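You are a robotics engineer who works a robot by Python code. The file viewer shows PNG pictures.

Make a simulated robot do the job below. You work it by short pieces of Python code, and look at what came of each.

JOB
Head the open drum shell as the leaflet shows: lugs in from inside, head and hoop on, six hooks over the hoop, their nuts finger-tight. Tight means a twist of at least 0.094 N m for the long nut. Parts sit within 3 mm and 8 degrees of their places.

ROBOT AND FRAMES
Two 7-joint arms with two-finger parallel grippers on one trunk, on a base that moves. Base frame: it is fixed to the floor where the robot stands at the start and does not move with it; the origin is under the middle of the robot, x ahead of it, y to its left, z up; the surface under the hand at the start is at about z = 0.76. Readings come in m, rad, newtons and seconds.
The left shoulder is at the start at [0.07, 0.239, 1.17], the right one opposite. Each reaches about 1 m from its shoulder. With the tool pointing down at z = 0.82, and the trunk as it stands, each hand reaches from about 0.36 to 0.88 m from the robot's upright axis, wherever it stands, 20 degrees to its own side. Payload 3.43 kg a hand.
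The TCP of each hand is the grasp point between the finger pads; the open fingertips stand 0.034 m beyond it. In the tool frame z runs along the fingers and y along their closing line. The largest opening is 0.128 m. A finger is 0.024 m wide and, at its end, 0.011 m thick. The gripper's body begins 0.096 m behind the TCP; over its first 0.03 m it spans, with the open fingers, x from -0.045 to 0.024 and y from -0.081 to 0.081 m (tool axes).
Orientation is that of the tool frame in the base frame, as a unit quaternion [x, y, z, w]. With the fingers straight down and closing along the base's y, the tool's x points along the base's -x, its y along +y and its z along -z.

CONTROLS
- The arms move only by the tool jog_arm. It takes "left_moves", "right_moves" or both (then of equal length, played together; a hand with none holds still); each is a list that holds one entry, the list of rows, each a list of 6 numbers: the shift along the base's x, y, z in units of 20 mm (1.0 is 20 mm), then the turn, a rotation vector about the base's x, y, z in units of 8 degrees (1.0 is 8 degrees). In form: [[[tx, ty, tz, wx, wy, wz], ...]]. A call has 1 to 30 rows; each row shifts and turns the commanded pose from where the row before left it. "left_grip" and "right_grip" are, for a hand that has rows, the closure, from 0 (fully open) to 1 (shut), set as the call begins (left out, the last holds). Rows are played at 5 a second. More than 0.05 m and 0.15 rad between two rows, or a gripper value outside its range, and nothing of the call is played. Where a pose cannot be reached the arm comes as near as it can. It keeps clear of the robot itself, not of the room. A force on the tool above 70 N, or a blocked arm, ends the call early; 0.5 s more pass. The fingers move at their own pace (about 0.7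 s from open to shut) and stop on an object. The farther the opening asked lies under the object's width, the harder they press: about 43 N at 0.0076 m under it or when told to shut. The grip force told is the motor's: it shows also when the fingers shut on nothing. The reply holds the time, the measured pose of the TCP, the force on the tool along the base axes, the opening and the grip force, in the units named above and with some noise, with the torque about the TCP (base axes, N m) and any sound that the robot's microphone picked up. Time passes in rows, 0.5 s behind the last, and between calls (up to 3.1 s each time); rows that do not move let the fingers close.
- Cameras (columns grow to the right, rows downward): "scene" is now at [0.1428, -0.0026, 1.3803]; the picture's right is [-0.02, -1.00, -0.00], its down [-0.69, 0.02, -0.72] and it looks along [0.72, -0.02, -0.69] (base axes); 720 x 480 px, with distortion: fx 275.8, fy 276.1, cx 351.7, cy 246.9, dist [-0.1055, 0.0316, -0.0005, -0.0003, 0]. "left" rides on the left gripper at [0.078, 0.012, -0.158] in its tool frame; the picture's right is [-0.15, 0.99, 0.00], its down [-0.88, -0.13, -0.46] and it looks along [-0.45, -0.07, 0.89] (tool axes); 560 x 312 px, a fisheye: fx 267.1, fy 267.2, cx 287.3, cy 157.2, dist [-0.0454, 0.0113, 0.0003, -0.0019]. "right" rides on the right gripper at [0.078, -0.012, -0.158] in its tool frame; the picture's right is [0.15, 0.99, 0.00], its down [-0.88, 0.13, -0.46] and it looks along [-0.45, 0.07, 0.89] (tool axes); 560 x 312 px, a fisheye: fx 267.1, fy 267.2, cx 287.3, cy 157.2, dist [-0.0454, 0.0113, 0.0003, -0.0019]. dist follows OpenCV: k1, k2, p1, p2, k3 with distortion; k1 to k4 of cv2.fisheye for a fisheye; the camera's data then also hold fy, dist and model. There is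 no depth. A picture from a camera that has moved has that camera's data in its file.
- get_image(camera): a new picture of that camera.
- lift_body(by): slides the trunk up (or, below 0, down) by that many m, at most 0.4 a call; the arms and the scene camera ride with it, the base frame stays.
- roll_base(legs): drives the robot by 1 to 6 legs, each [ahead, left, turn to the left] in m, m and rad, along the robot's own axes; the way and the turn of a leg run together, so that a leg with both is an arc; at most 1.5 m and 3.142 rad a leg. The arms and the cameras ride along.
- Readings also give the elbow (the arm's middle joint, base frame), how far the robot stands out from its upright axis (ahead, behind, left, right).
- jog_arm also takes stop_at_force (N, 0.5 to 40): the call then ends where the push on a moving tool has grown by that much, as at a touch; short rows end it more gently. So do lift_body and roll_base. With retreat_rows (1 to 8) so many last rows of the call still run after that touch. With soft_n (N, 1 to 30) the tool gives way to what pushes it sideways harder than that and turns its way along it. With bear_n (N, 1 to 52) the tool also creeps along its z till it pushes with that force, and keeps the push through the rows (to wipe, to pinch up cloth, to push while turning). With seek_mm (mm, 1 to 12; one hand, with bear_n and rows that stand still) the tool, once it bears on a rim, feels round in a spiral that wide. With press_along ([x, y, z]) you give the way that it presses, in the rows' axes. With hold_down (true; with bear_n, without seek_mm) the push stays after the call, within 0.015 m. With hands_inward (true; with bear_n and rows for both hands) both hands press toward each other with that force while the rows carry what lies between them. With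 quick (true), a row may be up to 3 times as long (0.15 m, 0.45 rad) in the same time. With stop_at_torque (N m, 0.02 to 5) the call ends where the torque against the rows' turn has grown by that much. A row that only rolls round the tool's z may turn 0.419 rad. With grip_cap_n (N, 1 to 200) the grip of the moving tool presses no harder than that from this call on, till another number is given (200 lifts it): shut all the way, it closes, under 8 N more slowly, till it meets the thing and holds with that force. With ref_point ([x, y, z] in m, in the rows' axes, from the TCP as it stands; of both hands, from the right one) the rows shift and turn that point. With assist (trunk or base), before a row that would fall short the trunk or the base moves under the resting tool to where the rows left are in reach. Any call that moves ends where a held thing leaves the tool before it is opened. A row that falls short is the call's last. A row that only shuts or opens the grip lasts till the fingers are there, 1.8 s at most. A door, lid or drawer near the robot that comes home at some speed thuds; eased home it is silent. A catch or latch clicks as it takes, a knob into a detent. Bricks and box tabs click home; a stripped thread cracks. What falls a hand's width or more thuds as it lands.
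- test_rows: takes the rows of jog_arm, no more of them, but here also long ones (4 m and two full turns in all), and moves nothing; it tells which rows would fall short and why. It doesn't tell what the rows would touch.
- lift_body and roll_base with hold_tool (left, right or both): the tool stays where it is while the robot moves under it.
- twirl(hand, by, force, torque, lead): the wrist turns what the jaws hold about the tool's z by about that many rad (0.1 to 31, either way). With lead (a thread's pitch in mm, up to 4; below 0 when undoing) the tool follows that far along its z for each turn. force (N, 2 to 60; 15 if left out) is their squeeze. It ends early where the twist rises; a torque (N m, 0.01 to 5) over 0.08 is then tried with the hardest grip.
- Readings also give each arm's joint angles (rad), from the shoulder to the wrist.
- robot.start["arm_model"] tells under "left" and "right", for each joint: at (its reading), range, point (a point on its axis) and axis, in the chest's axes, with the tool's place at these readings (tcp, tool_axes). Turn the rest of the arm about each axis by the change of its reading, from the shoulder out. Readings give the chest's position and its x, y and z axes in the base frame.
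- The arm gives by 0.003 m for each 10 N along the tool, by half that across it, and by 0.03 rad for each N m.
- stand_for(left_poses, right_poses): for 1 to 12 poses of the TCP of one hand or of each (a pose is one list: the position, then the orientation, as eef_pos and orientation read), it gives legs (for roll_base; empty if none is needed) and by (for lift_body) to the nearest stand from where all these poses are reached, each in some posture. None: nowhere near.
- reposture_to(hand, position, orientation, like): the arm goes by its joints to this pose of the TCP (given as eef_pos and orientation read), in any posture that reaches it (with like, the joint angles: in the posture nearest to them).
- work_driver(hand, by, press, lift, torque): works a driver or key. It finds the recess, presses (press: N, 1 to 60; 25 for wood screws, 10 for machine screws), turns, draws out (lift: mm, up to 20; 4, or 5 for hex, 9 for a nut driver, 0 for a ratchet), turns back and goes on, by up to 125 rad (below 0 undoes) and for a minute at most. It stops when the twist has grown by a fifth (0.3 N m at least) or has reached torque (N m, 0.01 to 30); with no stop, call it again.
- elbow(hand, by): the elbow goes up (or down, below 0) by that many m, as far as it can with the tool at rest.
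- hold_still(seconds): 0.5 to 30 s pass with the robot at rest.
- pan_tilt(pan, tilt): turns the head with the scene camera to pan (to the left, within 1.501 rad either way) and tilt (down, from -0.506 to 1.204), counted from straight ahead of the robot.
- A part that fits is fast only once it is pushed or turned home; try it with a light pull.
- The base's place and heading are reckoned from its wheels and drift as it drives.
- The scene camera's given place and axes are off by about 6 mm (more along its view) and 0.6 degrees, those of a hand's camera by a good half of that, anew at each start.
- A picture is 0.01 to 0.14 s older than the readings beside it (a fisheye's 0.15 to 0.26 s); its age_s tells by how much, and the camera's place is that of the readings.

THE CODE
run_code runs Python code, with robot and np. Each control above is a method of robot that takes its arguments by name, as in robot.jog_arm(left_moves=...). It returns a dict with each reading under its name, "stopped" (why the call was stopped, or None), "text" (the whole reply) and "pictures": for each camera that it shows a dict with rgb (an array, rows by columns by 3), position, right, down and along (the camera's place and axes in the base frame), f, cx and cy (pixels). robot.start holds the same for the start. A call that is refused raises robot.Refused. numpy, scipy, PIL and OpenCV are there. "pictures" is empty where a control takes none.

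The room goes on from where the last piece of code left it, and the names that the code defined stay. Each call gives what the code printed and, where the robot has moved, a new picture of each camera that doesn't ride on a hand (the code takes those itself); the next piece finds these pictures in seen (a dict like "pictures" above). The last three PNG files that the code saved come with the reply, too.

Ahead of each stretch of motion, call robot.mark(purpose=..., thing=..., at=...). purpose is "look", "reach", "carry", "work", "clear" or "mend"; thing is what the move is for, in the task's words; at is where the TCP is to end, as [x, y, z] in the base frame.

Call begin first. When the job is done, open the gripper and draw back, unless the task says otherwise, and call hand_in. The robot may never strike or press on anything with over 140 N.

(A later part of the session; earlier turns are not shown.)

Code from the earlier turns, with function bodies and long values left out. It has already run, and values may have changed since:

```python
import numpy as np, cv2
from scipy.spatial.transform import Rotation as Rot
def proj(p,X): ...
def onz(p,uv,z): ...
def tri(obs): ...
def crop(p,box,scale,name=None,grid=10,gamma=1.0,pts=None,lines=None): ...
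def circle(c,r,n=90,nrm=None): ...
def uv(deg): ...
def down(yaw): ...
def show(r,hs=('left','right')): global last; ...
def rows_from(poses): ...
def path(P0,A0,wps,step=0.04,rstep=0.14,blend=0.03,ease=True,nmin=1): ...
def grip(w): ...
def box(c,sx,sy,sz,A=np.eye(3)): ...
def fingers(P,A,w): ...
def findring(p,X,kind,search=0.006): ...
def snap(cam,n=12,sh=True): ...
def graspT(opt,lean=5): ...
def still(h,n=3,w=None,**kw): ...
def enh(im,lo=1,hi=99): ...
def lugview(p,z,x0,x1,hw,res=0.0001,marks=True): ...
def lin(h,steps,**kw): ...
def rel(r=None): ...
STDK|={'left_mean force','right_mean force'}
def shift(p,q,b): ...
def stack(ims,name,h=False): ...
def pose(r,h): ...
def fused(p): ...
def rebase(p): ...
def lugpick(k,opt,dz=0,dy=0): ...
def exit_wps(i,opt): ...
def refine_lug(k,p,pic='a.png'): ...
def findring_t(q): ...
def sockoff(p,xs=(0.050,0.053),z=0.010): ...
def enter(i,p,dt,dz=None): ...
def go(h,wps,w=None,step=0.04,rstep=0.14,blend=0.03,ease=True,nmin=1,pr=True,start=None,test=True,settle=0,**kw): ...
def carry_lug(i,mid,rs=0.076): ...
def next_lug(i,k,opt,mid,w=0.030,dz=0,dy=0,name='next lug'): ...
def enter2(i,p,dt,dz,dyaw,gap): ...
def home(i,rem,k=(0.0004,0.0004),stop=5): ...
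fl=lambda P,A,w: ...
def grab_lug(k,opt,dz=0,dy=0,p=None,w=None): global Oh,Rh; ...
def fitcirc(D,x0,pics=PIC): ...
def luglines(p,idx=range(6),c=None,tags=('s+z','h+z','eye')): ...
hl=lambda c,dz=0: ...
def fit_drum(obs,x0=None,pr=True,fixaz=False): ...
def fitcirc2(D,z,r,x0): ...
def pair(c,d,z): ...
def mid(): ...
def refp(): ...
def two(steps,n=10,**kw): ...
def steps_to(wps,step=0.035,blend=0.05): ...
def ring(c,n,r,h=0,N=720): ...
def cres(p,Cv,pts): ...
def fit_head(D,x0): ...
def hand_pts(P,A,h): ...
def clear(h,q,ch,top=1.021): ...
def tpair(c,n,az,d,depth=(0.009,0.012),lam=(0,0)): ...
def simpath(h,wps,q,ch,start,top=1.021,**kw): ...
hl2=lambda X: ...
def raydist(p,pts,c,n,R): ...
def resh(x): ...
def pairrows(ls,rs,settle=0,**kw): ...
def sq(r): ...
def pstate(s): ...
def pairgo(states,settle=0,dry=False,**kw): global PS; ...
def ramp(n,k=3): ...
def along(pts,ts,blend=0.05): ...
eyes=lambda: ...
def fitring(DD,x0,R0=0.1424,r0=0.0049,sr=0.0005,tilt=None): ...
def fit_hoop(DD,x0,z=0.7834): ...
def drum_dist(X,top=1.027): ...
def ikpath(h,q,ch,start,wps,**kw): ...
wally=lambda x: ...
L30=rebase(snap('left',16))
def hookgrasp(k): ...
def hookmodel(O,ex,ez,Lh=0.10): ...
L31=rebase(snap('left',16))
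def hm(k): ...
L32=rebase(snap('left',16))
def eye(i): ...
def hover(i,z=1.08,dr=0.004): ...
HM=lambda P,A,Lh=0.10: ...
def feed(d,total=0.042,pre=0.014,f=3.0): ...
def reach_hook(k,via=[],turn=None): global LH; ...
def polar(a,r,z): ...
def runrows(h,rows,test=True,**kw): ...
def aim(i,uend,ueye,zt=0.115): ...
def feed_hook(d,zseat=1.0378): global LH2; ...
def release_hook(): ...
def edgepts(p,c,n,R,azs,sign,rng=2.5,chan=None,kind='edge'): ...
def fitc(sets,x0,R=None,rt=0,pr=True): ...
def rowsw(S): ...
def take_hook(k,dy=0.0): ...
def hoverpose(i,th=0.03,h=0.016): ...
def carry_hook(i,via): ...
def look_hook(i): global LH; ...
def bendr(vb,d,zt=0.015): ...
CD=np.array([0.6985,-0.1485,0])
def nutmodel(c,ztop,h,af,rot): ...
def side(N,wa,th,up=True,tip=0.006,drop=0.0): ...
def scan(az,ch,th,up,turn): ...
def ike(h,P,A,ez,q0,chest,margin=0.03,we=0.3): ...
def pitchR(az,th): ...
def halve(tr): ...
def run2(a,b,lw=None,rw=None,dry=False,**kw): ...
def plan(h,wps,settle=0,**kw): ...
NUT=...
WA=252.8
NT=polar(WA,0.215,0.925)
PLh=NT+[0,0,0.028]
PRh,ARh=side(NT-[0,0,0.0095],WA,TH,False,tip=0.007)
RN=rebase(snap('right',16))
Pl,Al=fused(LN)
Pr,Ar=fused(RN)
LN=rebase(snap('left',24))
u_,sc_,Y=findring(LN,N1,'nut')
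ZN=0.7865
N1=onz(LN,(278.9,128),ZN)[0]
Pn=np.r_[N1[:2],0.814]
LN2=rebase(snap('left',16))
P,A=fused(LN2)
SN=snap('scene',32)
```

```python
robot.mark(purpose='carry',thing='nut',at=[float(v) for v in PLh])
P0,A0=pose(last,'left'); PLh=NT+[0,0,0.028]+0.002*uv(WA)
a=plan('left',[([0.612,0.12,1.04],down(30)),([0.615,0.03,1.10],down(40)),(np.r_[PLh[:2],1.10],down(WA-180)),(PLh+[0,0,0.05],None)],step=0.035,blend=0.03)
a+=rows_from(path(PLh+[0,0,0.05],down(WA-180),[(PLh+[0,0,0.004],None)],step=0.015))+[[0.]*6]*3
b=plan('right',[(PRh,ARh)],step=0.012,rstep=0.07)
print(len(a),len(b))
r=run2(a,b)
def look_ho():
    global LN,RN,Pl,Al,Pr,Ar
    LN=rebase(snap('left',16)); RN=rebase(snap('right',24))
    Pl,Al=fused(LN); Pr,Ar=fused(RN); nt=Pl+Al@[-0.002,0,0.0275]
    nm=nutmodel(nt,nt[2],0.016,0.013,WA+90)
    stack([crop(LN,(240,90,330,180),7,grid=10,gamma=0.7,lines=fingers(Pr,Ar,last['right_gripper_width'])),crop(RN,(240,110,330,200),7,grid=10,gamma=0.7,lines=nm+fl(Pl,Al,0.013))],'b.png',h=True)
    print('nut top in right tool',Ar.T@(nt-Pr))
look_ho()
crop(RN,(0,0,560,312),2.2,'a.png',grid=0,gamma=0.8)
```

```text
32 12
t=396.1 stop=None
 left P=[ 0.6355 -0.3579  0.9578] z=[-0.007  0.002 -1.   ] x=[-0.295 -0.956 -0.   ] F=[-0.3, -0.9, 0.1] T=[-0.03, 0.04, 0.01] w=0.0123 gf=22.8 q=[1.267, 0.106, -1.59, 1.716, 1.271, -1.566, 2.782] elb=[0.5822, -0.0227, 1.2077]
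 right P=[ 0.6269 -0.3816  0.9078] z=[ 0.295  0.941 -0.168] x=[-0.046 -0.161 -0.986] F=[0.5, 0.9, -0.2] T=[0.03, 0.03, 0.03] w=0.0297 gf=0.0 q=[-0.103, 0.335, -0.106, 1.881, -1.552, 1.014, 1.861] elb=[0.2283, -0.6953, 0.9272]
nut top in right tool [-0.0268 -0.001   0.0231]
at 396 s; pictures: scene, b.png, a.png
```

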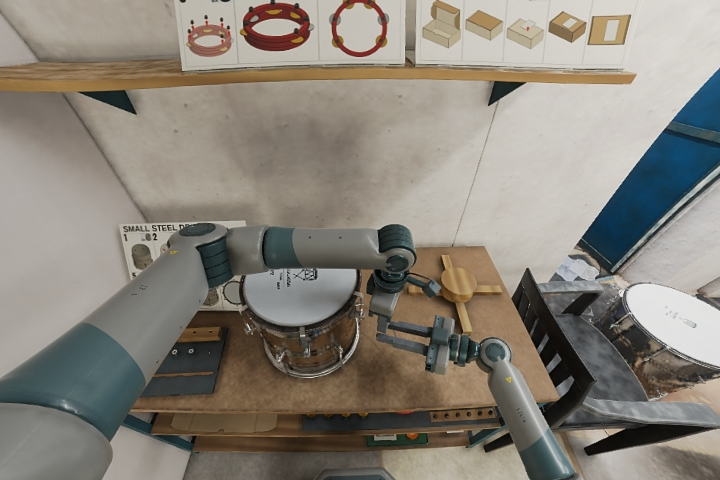

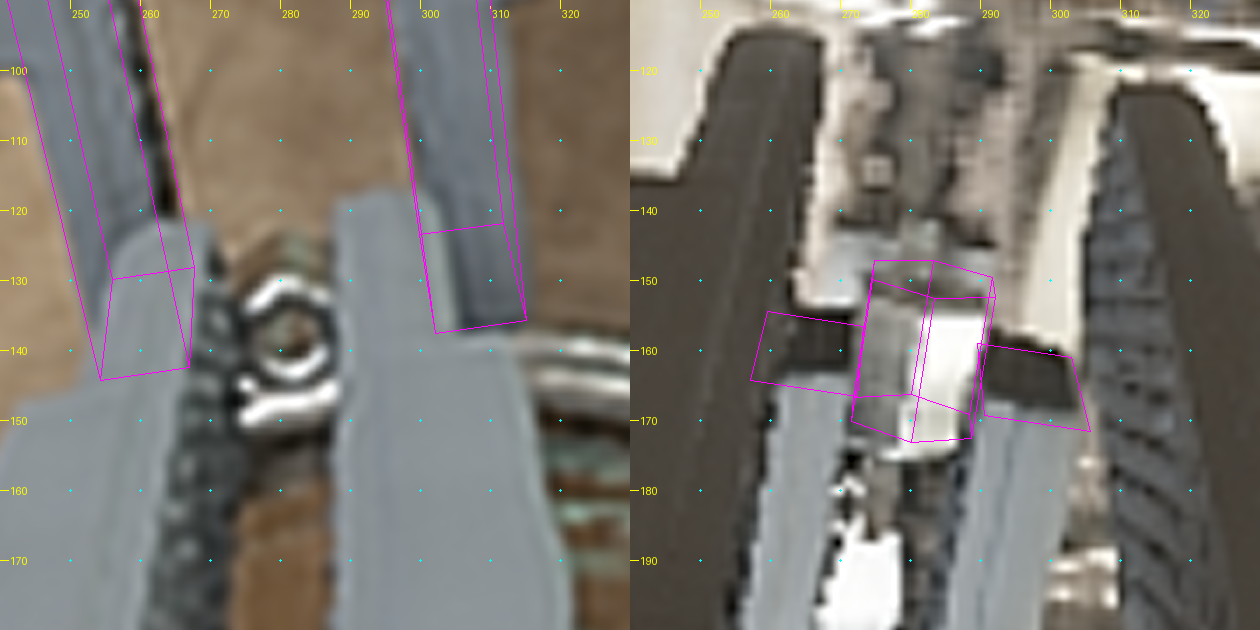

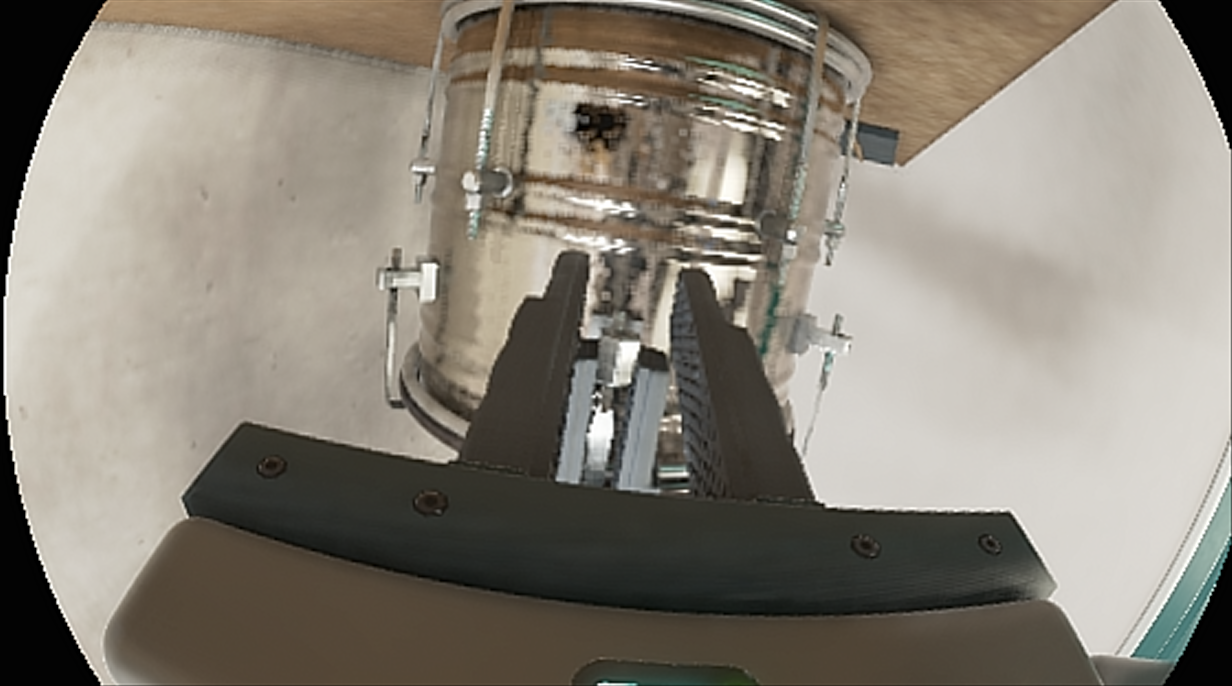

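```python
TH=0; TIP=0.008
nt=Pl+Al@[-0.0025,0,0.034]
PRh,ARh=side(nt-[0,0,0.0028],WA,0,False,tip=TIP)
robot.mark(purpose='reach',thing='nut',at=[float(v) for v in PRh])
r=go('right',[(PRh,ARh)],step=0.01,rstep=0.05,start=(Pr,Ar),settle=3)
look_ho()
print('left tips in right tool',Ar.T@(Pl+Al@[0,0,0.034]-Pr))
crop(RN,(255,125,315,185),12,'a.png',grid=5,gamma=0.7,lines=fl(Pl,Al,0.013)+[[Pr+Ar@[-0.012,y_,0.026] for y_ in (-0.02,0.02)],[Pr+Ar@[-0.012,y_,0.0115] for y_ in (-0.02,0.02)]])
```

```text
t=397.7 stop=None
 right P=[ 0.6276 -0.3821  0.9097] z=[ 0.291  0.957 -0.007] x=[-0.007 -0.005 -1.   ] F=[-0.1, 0.2, 0.3] T=[0.0, -0.01, 0.03] w=0.0297 gf=0.1 q=[-0.106, 0.272, -0.061, 1.77, -1.351, 1.066, 1.653] elb=[0.2249, -0.6656, 0.9198]
nut top in right tool [-0.0206 -0.      0.0272]
left tips in right tool [-0.0141  0.      0.0253]
at 398 s; pictures: scene, b.png, a.png
```

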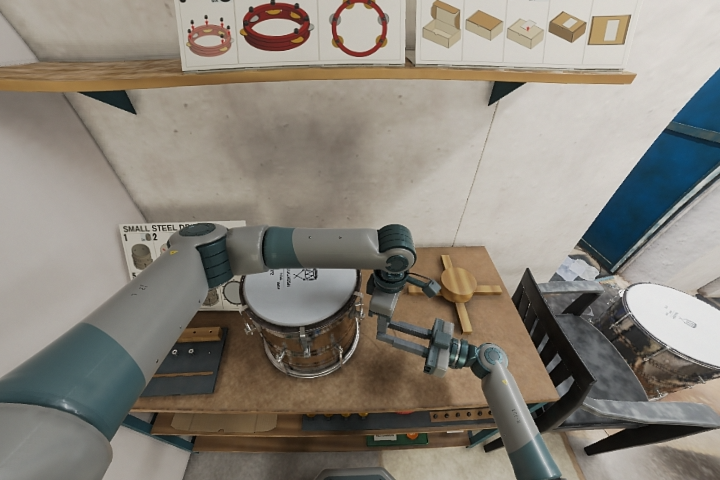

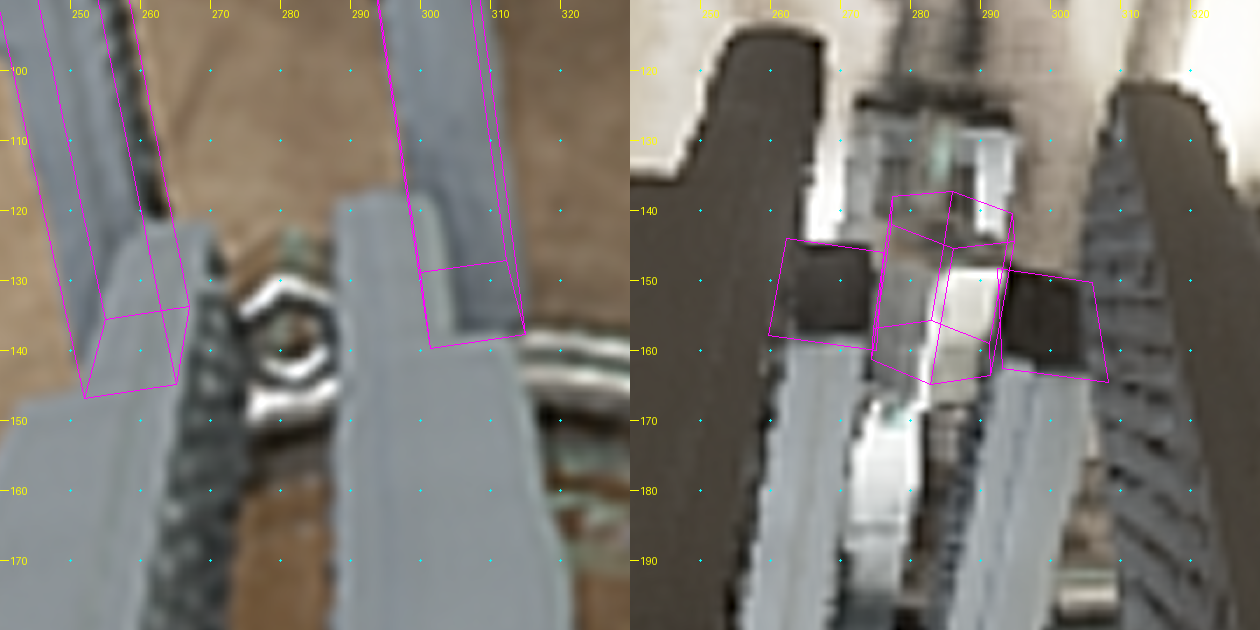

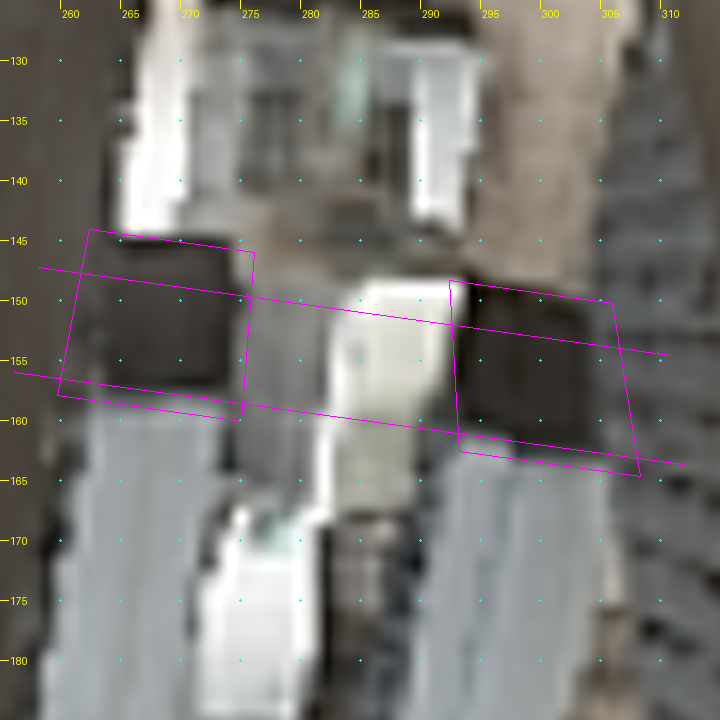

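```python
r=robot.jog_arm(right_moves=[rowsw([[0,0,0.0007]]+[[0,0,0]]*4)],right_grip=1.0,grip_cap_n=30); show(r)
assert 0.010<r['right_gripper_width']<0.015
robot.mark(purpose='clear',thing='nut',at=[float(v) for v in Pl+[0,0,0.03]])
r=robot.jog_arm(left_moves=[rowsw([[0,0,0]]*3+[[0,0,0.003],[0,0,0.008],[0,0,0.012]]+[[0,0,0]]*2)],left_grip=grip(0.03)); show(r)
look_ho()
stack([crop(LN,(250,95,320,165),9,grid=5,gamma=0.7),crop(RN,(255,120,320,190),9,grid=5,gamma=0.7)],'a.png',h=True)
```

```text
t=399.5 stop=None
 left P=[ 0.6355 -0.3576  0.9579] z=[-0.007  0.002 -1.   ] x=[-0.295 -0.956 -0.   ] F=[-0.9, 0.7, 0.0] T=[0.01, 0.0, 0.01] w=0.0123 gf=22.9 q=[1.267, 0.106, -1.59, 1.716, 1.271, -1.566, 2.782] elb=[0.5824, -0.024, 1.2061]
 right P=[ 0.6269 -0.3813  0.9106] z=[ 0.291  0.957 -0.005] x=[-0.005 -0.003 -1.   ] F=[1.8, -0.6, -0.8] T=[-0.01, 0.01, 0.01] w=0.0125 gf=24.3 q=[-0.106, 0.272, -0.061, 1.77, -1.349, 1.065, 1.653] elb=[0.2249, -0.6656, 0.9198]
t=401.7 stop=None
 left P=[ 0.6365 -0.3579  0.9805] z=[-0.01   0.003 -1.   ] x=[-0.295 -0.956  0.   ] F=[0.4, 0.2, -0.4] T=[-0.01, -0.01, 0.0] w=0.0302 gf=0.0 q=[1.295, 0.106, -1.564, 1.733, 1.302, -1.597, 2.793] elb=[0.5849, -0.0239, 1.219]
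 right P=[ 0.6269 -0.3812  0.9106] z=[ 0.288  0.958 -0.003] x=[-0.003 -0.003 -1.   ] F=[-0.1, -0.6, -0.3] T=[0.01, -0.01, 0.01] w=0.0125 gf=24.1 q=[-0.106, 0.272, -0.061, 1.77, -1.349, 1.065, 1.651] elb=[0.2237, -0.6663, 0.9209]
nut top in right tool [-0.0423 -0.0012  0.0266]
at 402 s; pictures: scene, b.png, a.png
```

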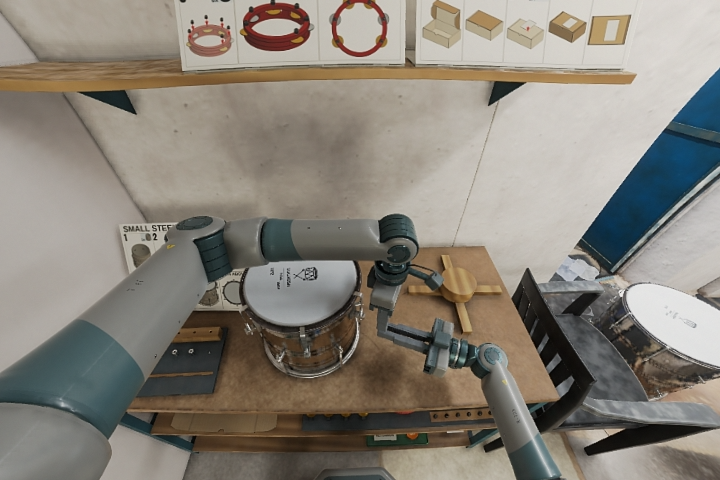

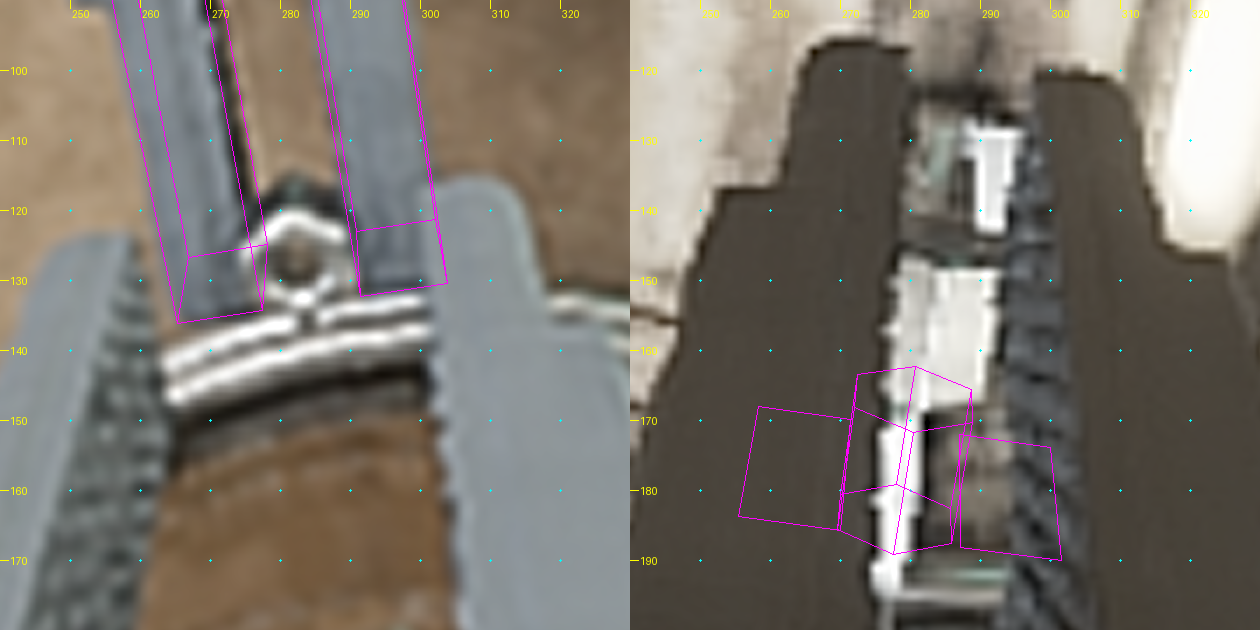

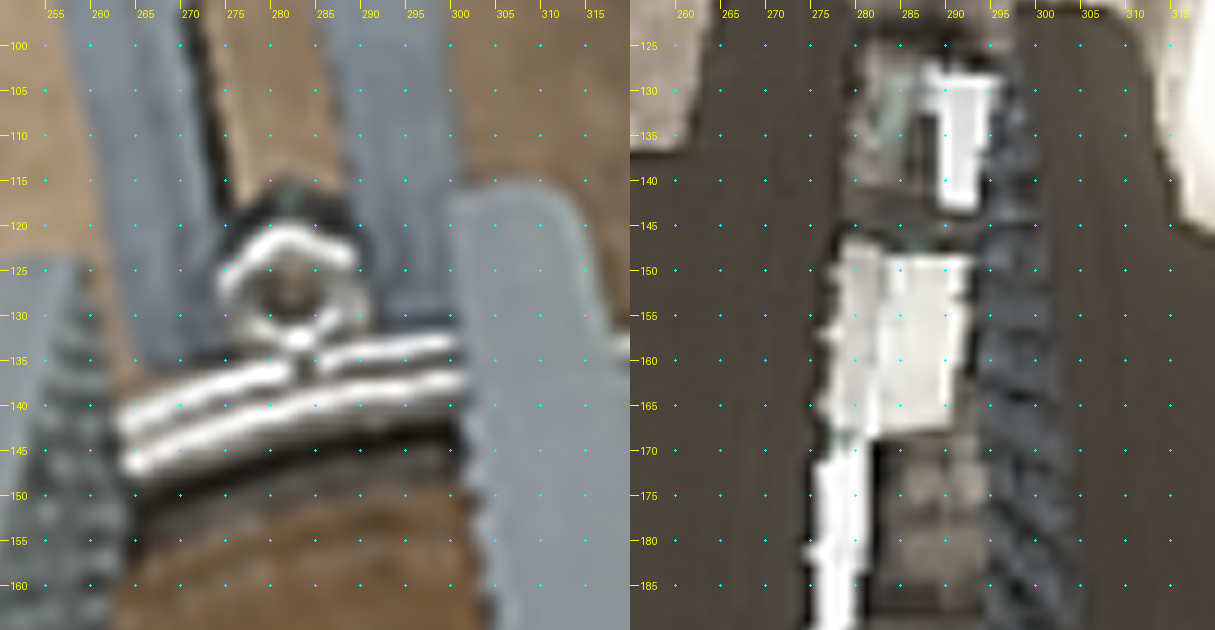

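```python
X,e=tri([(LN,(281.3,119.9)),(RN,(281.5,168.7))]); print('near top corner in right tool',Ar.T@(X-Pr),e)
c_=onz(LN,(282.3,127.6),X[2])[0]; NR=Ar.T@(c_-Pr); print('nut top centre in right tool',NR)
def rpose(N,wa):
    A=pitchR(wa+180,0); return np.array(N)-A@NR,A
E4=eye(4); Nt=np.r_[E4[:2],0.9165]
PRt,ARt=rpose(Nt,WA); PLt=polar(WA,0.1662,1.0385)
robot.mark(purpose='carry',thing='nut',at=[float(v) for v in PRt])
a=plan('left',[(polar(WA,0.205,1.0385),down(WA-180)),(PLt,None)],step=0.012,blend=0.015,settle=3)
b=plan('right',[(np.r_[Pr[:2],PRt[2]]-0.015*uv(WA),ARt),(PRt,None)],step=0.008,blend=0.008,settle=3)
r=run2(a,b)
def look_nut(n=20):
    global LN,RN,SN,Pl,Al,Pr,Ar
    LN=rebase(snap('left',n)); RN=rebase(snap('right',n)); SN=snap('scene',n); Pl,Al=fused(LN); Pr,Ar=fused(RN)
    nt=Pr+Ar@NR; print('nut top',nt,'r %.4f'%np.hypot(*(nt-CD)[:2]))
    u=proj(SN,nt)[0]
    stack([crop(LN,(255,80,315,190),7,grid=10,gamma=0.7),crop(RN,(260,130,315,215),9,grid=5,gamma=0.7),crop(SN,(u[0]-12,u[1]-25,u[0]+12,u[1]+12),20,grid=5,gamma=0.7)],'b.png',h=True)
look_nut()
```

```text
near top corner in right tool [-0.0226 -0.0005  0.0176] [[-0.6, 0.1], [0.6, 0.0]]
nut top centre in right tool [-0.0226 -0.0003  0.0244]
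t=404.4 stop=None
 left P=[ 0.6482 -0.305   1.0399] z=[-0.001  0.004 -1.   ] x=[-0.296 -0.955 -0.004] F=[0.0, -0.1, -0.5] T=[0.01, 0.03, -0.03] w=0.0302 gf=0.1 q=[1.372, 0.222, -1.494, 1.829, 1.389, -1.655, 2.763] elb=[0.5841, 0.0282, 1.2546]
 right P=[ 0.6467 -0.3218  0.8946] z=[0.297 0.955 0.003] x=[ 0.004  0.001 -1.   ] F=[0.6, 0.4, -0.6] T=[-0.06, -0.01, -0.02] w=0.0125 gf=23.9 q=[-0.047, 0.176, -0.131, 1.688, -1.424, 1.019, 1.614] elb=[0.245, -0.624, 0.9136]
nut top [ 0.6541 -0.2987  0.9171] r 0.1567
at 404 s; pictures: scene, b.png
```

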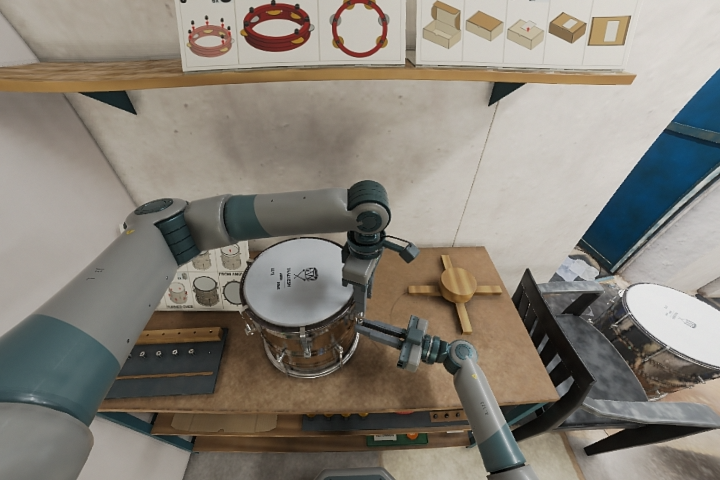

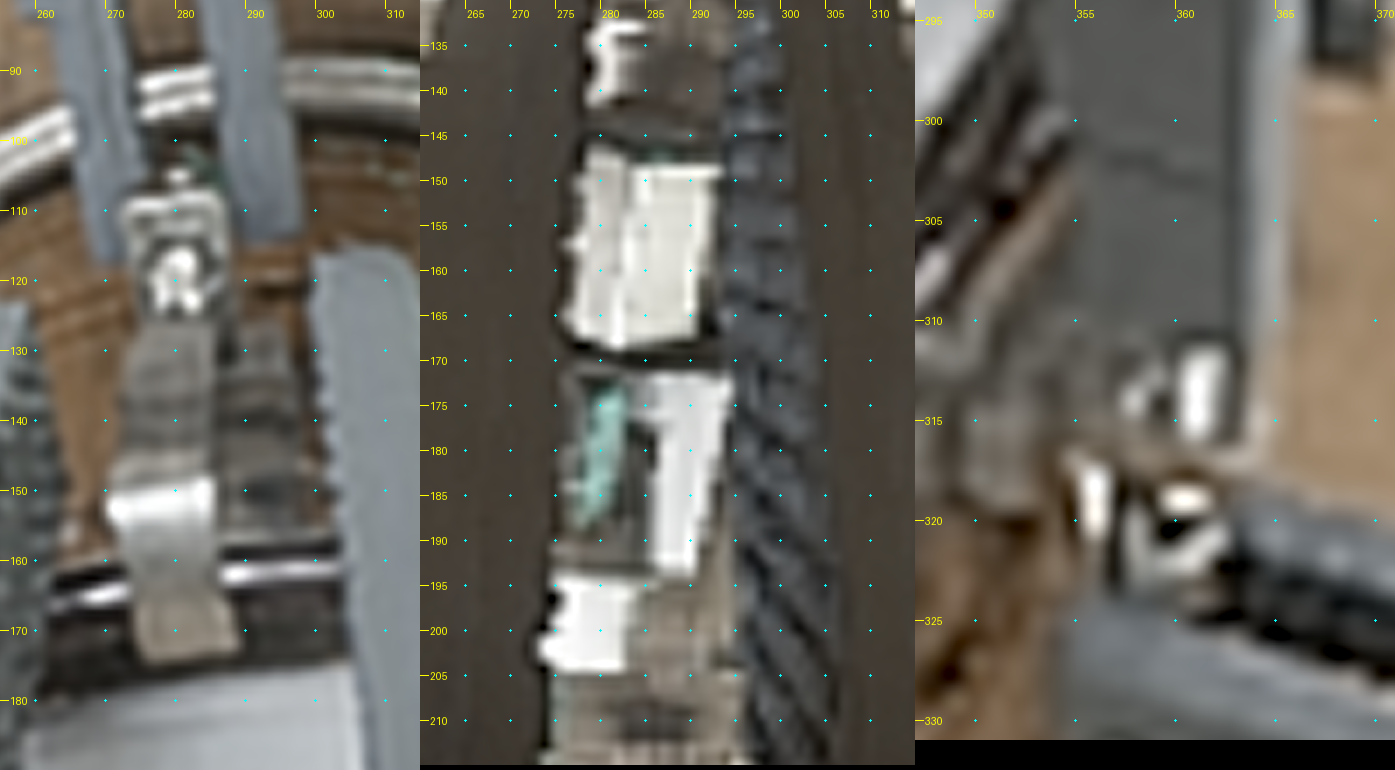

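```python
robot.mark(purpose='reach',thing='hook',at=[float(v) for v in PLt])
d=Al@[0,-0.0018,0.0012]
r=robot.jog_arm(left_moves=[rowsw([d]+[[0,0,0]]*5)],left_grip=1.0,grip_cap_n=20); show(r); print(r['left_mean force'])
look_nut(32)
def lugbox(Ec,a): return box(np.r_[Ec[:2],0.940]-0.003*uv(a),0.026,0.0145,0.0085,Rot.from_euler('z',a,degrees=True).as_matrix())
def rodlines(Ec,z0=0.923,z1=0.9357): return [circle(np.r_[Ec[:2],z0],0.003),circle(np.r_[Ec[:2],z1],0.003)]
nt=Pr+Ar@NR; Ls=lugbox(E4,WA)+rodlines(E4)+nutmodel(nt,nt[2],0.017,0.013,WA+90)
stack([crop(LN,(260,90,305,130),14,grid=5,gamma=0.7,lines=Ls[:2]+Ls[8:9]),crop(RN,(262,140,307,212),10,grid=5,gamma=0.7,lines=Ls[:10])],'a.png',h=True)
```

```text
t=405.9 stop=None
 left P=[ 0.651  -0.3065  1.0379] z=[ 0.  0. -1.] x=[-0.296 -0.955 -0.   ] F=[-0.3, 0.0, -0.4] T=[-0.02, -0.04, 0.02] w=0.0096 gf=21.2 q=[1.37, 0.22, -1.494, 1.822, 1.382, -1.651, 2.756] elb=[0.5864, 0.0275, 1.2557]
 right P=[ 0.6466 -0.3219  0.8945] z=[0.301 0.954 0.003] x=[ 0.003  0.003 -1.   ] F=[-0.3, 0.5, 0.2] T=[-0.01, 0.01, -0.03] w=0.0125 gf=24.0 q=[-0.049, 0.178, -0.131, 1.688, -1.424, 1.019, 1.614] elb=[0.2438, -0.6272, 0.9118]
[-0.16, 0.02, 0.08]
nut top [ 0.6542 -0.2989  0.917 ] r 0.1568
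at 406 s; pictures: scene, b.png, a.png
```

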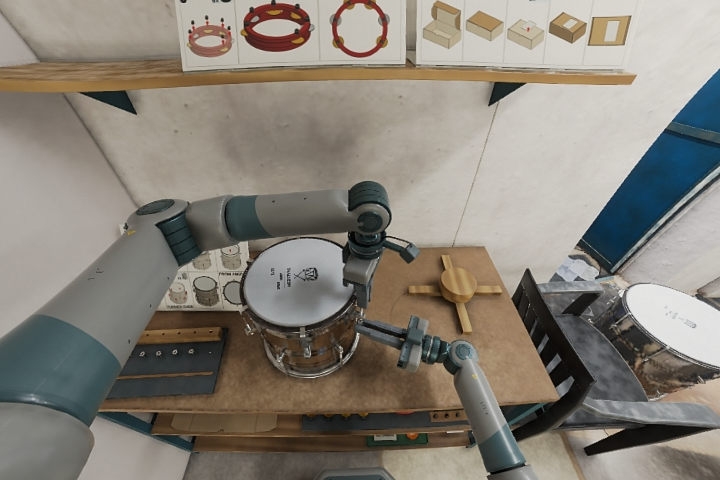

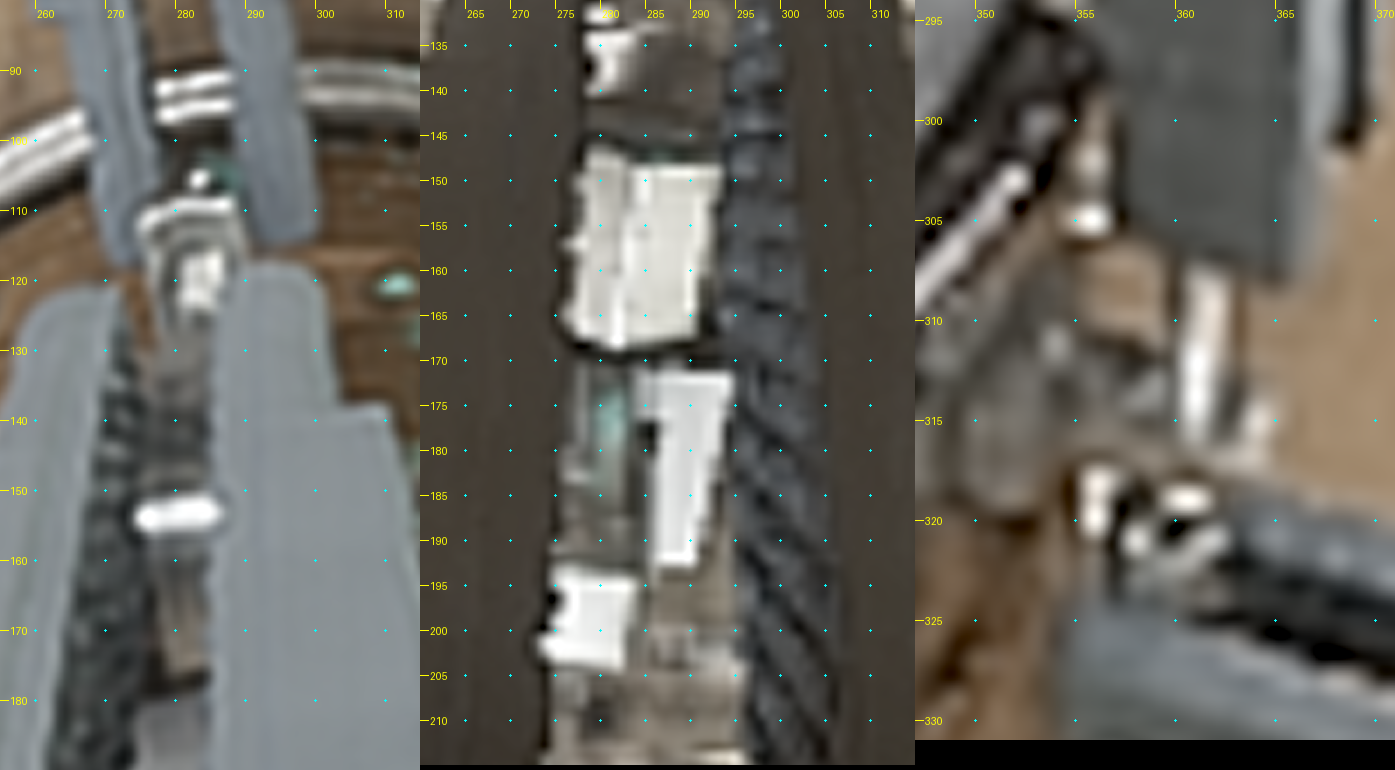

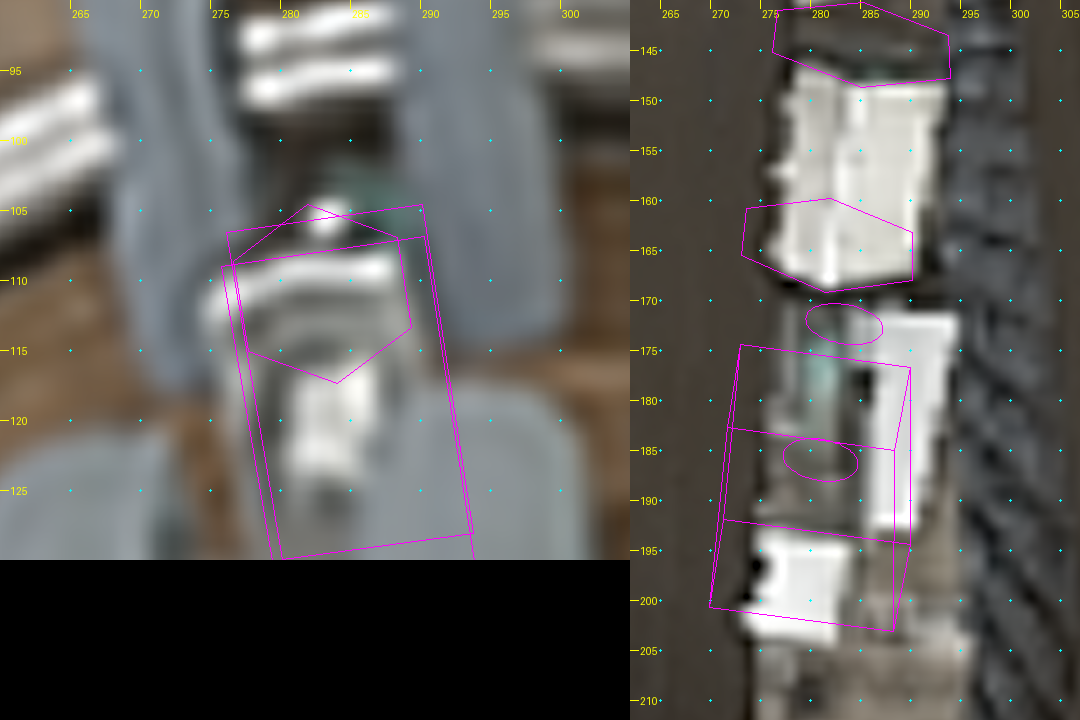

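```python
robot.mark(purpose='work',thing='nut',at=[float(v) for v in Pr+[0,0,0.008]])
d=Ar@[0,-0.0005,0.0006]
r=lin('right',[d+[0,0,0.001]]+[[0,0,0.001]]*10+[[0,0,0]]*2,stop_at_force=2.5); show(r)
look_nut(24)
```

```text
t=408.7 stop=None
 right P=[ 0.6463 -0.3228  0.9046] z=[0.296 0.955 0.001] x=[ 0.003  0.001 -1.   ] F=[-1.5, -0.6, -0.6] T=[0.0, 0.0, 0.04] w=0.0125 gf=23.8 q=[-0.045, 0.185, -0.136, 1.716, -1.435, 1.011, 1.648] elb=[0.2457, -0.6302, 0.9142]
t=408.7 stop=None
 left P=[ 0.6511 -0.3068  1.0382] z=[ 0.005  0.006 -1.   ] x=[-0.296 -0.955 -0.008] F=[-0.3, 1.2, 0.2] T=[0.06, -0.1, -0.01] w=0.0095 gf=21.1 q=[1.37, 0.218, -1.496, 1.822, 1.381, -1.653, 2.758] elb=[0.5858, 0.0246, 1.2521]
 right P=[ 0.6463 -0.3228  0.9046] z=[0.296 0.955 0.001] x=[ 0.003  0.001 -1.   ] F=[-1.5, -0.6, -0.6] T=[0.0, 0.0, 0.04] w=0.0125 gf=23.8 q=[-0.045, 0.185, -0.136, 1.716, -1.435, 1.011, 1.648] elb=[0.2457, -0.6302, 0.9142]
nut top [ 0.6544 -0.2997  0.9269] r 0.1575
at 409 s; pictures: scene, b.png
```

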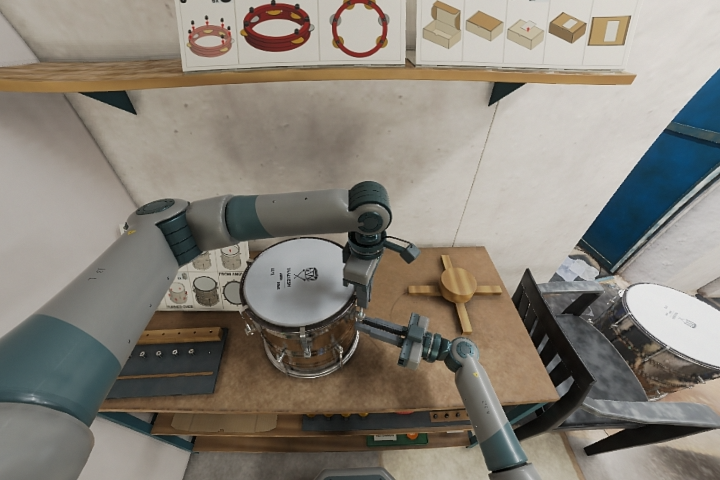

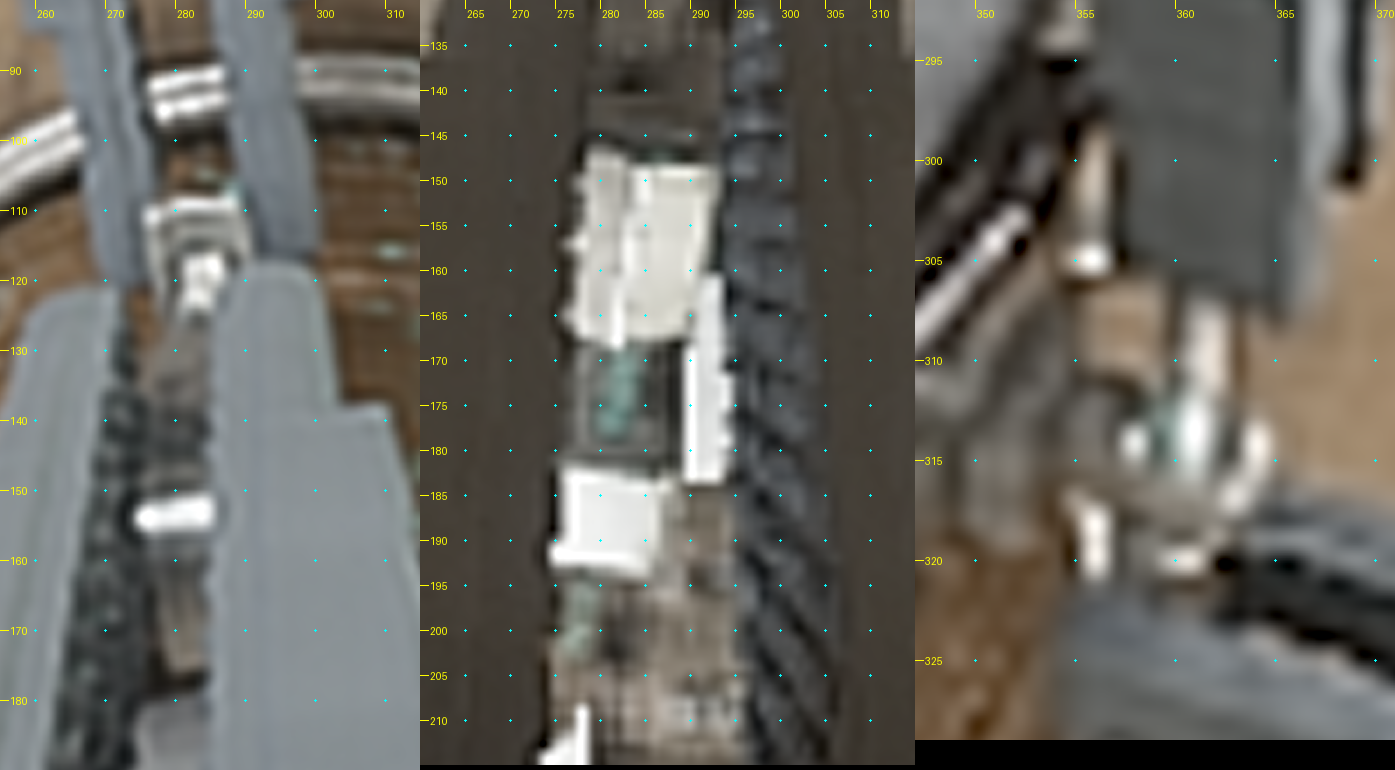

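```python
r=lin('right',[[0,0,0.001]]*11+[[0,0,0]]*2,stop_at_force=3); show(r)
look_nut(24)
```

```text
t=411.0 stop=stopped in row 9 (right hand): the force on the tool changed by as much as was asked; the commanded pose now lies on the row's line, as far along as the tool got
 right P=[ 0.6468 -0.3223  0.9105] z=[0.298 0.955 0.003] x=[ 0.003  0.003 -1.   ] F=[0.1, -0.1, -0.1] T=[0.02, 0.02, -0.03] w=0.0125 gf=24.0 q=[-0.045, 0.19, -0.14, 1.737, -1.442, 1.004, 1.67] elb=[0.2473, -0.6298, 0.9141]
{'stopped in row 9 (right hand)': "the force on the tool changed by as much as was asked; the commanded pose now lies on the row's line, as far along as the tool got"}
t=411.0 stop=stopped in row 9 (right hand): the force on the tool changed by as much as was asked; the commanded pose now lies on the row's line, as far along as the tool got
 left P=[ 0.6505 -0.3076  1.0396] z=[ 0.005  0.006 -1.   ] x=[-0.296 -0.955 -0.008] F=[1.4, 0.3, 0.9] T=[0.01, -0.02, -0.03] w=0.0095 gf=20.4 q=[1.374, 0.218, -1.496, 1.824, 1.382, -1.655, 2.758] elb=[0.5826, 0.0238, 1.2533]
 right P=[ 0.6468 -0.3223  0.9105] z=[0.298 0.955 0.003] x=[ 0.003  0.003 -1.   ] F=[0.1, -0.1, -0.1] T=[0.02, 0.02, -0.03] w=0.0125 gf=24.0 q=[-0.045, 0.19, -0.14, 1.737, -1.442, 1.004, 1.67] elb=[0.2473, -0.6298, 0.9141]
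nut top [ 0.6546 -0.2989  0.9334] r 0.1566
at 411 s; pictures: scene, b.png
```

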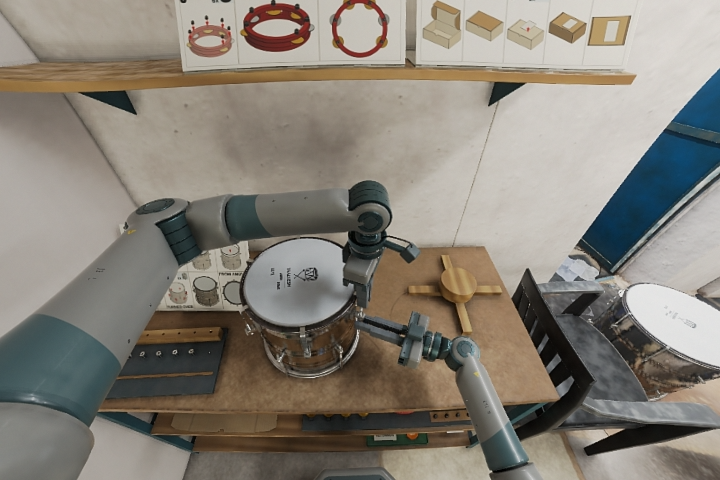

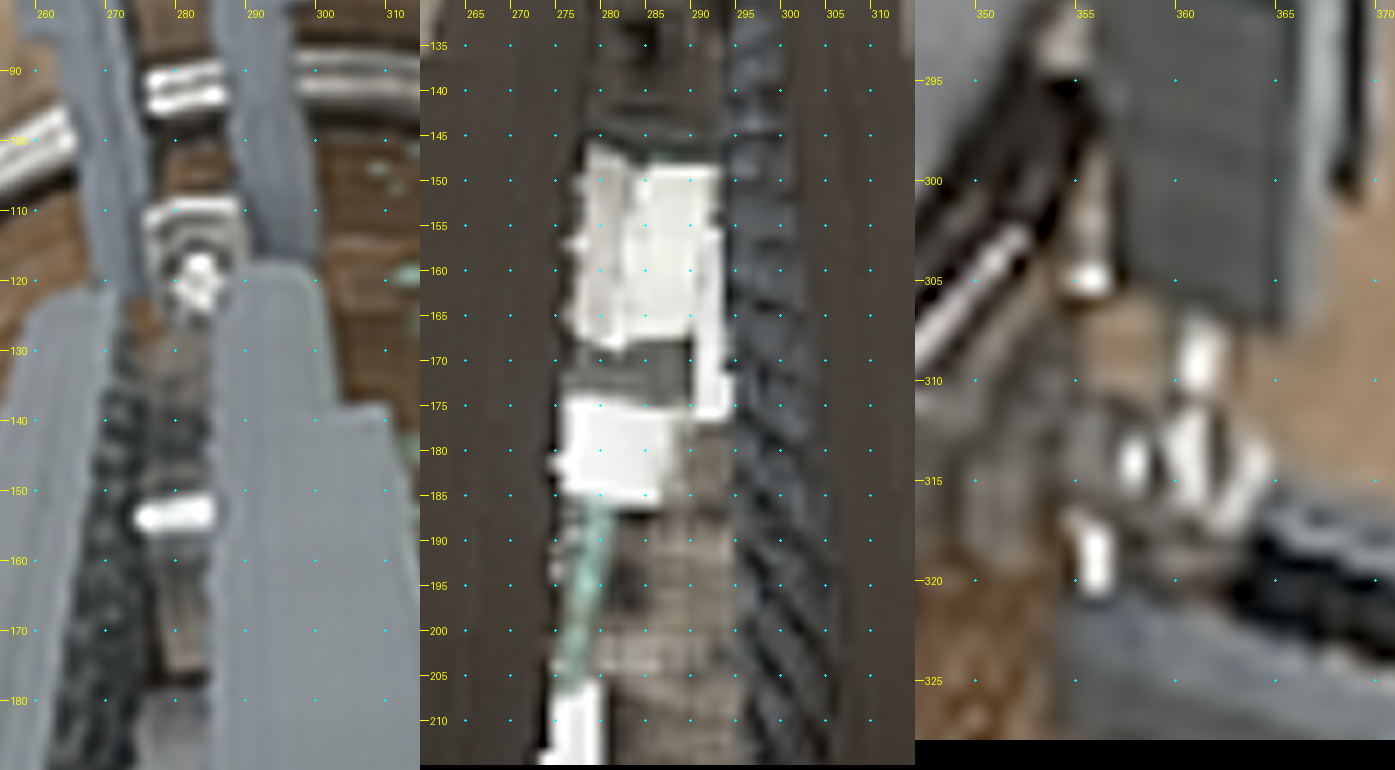

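```python
def swing(deg,n,rise=0.0,axis_tool=None,k=1):
    """rows that turn the right tool about the nut's upright axis"""
    P,A=pose(last,'right'); c=P+A@(NR if axis_tool is None else axis_tool); pp=[(P,A)]
    for t in ramp(n,k):
        Z=Rot.from_euler('z',deg*t,degrees=True).as_matrix(); pp.append((c+Z@(P-c)+[0,0,rise*t],Z@A))
    return rows_from(pp)
def twist(r):
    P,A=pose(r,'right'); F=np.array(r.get('right_mean force',r['right_ft_force'])); T=np.array(r['right_ft_torque']); return (T-np.cross(A@NR,F))[2]
def rrun(rows,**kw):
    r=robot.jog_arm(right_moves=[rows],**kw); show(r,['right']); P,A=pose(r,'right')
    print('  wa %.1f nut %s twist %.3f Fmean %s leftF %s leftTz %.2f'%(np.degrees(np.arctan2(-A[1,2],-A[0,2]))%360,P+A@NR,twist(r),r.get('right_mean force'),r.get('left_mean force',r['left_ft_force']),r['left_ft_torque'][2]),{k:r[k] for k in r if k not in STDK and 'mean' not in k}); return r
Z6=[0.]*6
r=rrun(rowsw([[0,0,0.0008],[0,0,0.0007]])+swing(45,9)+[Z6]*3)
look_nut(16)
```

```text
t=413.9 stop=None
 right P=[ 0.6641 -0.3215  0.9121] z=[-0.462  0.887  0.001] x=[ 0.003  0.003 -1.   ] F=[0.3, -0.9, -2.5] T=[0.01, -0.09, 0.03] w=0.0125 gf=24.6 q=[0.476, 0.248, -0.407, 1.091, -1.194, 1.719, 1.464] elb=[0.451, -0.6258, 0.9758]
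  wa 297.5 nut [ 0.653  -0.2998  0.9347] twist 0.013 Fmean [-0.39, -0.75, -2.58] leftF [0.48, 0.83, 2.45] leftTz 0.00 {}
nut top [ 0.6539 -0.2996  0.9347] r 0.1576
at 414 s; pictures: scene, b.png
```

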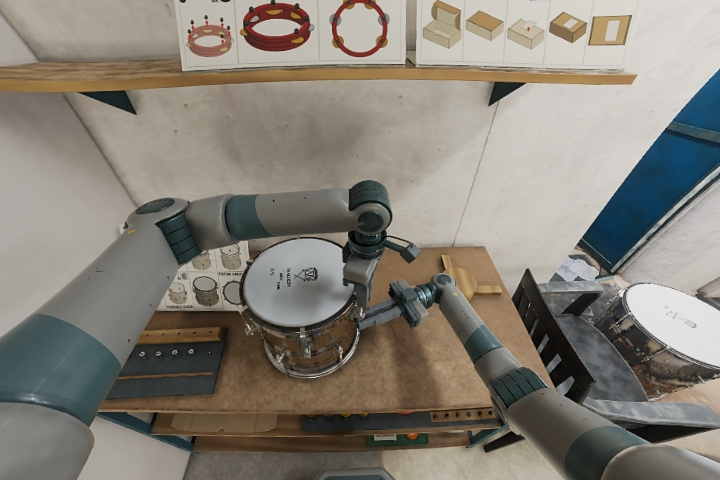

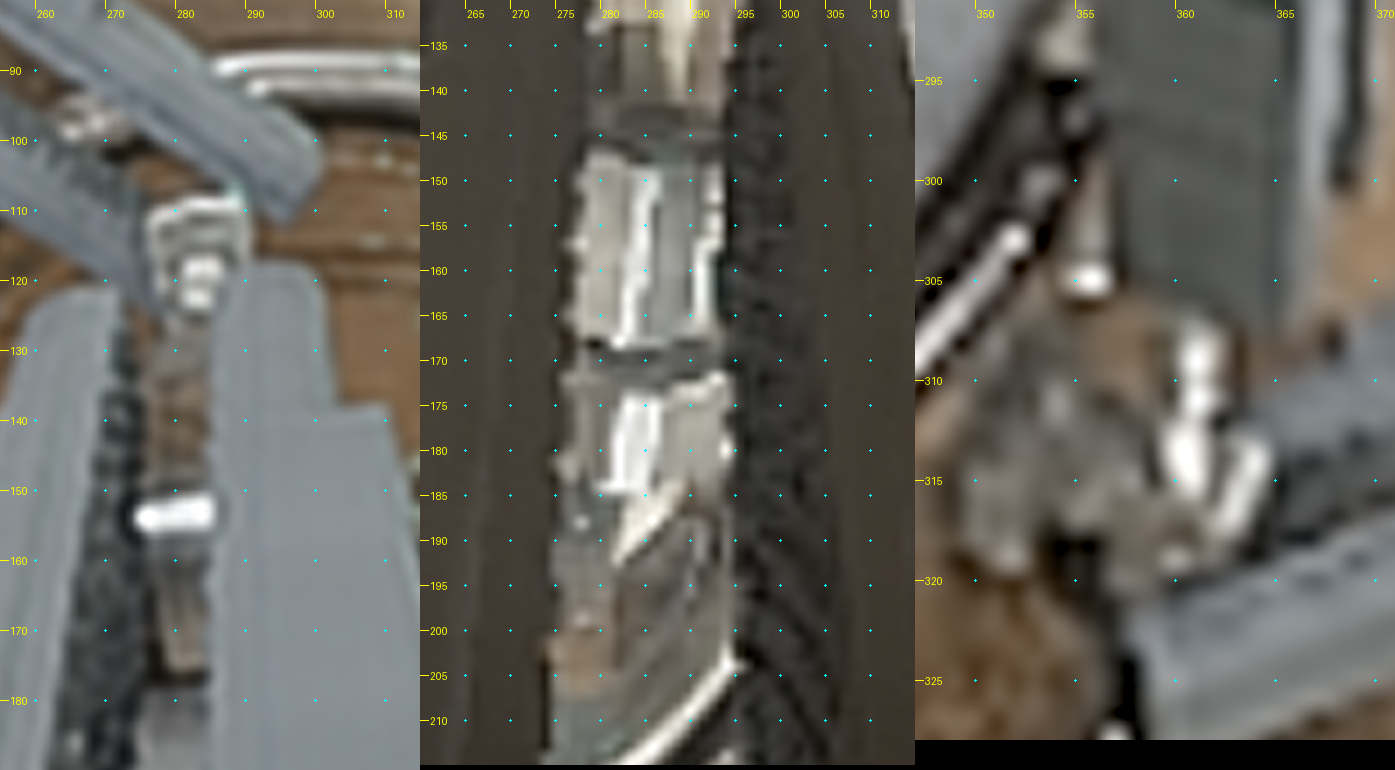

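```python
r=rrun(rowsw([[0,0,-0.0012]]*4)+[Z6]*4)
```

```text
t=415.6 stop=None
 right P=[ 0.6662 -0.3194  0.9096] z=[-0.46   0.888  0.006] x=[ 0.001  0.008 -1.   ] F=[-1.8, -2.1, 4.4] T=[0.13, -0.08, 0.03] w=0.0125 gf=24.6 q=[0.476, 0.232, -0.384, 1.075, -1.211, 1.737, 1.454] elb=[0.4513, -0.6203, 0.9779]
  wa 297.4 nut [ 0.6552 -0.2978  0.9323] twist -0.028 Fmean [-1.95, -1.41, 4.26] leftF [2.0, 1.55, -2.65] leftTz -0.02 {}
at 416 s; pictures: scene
```

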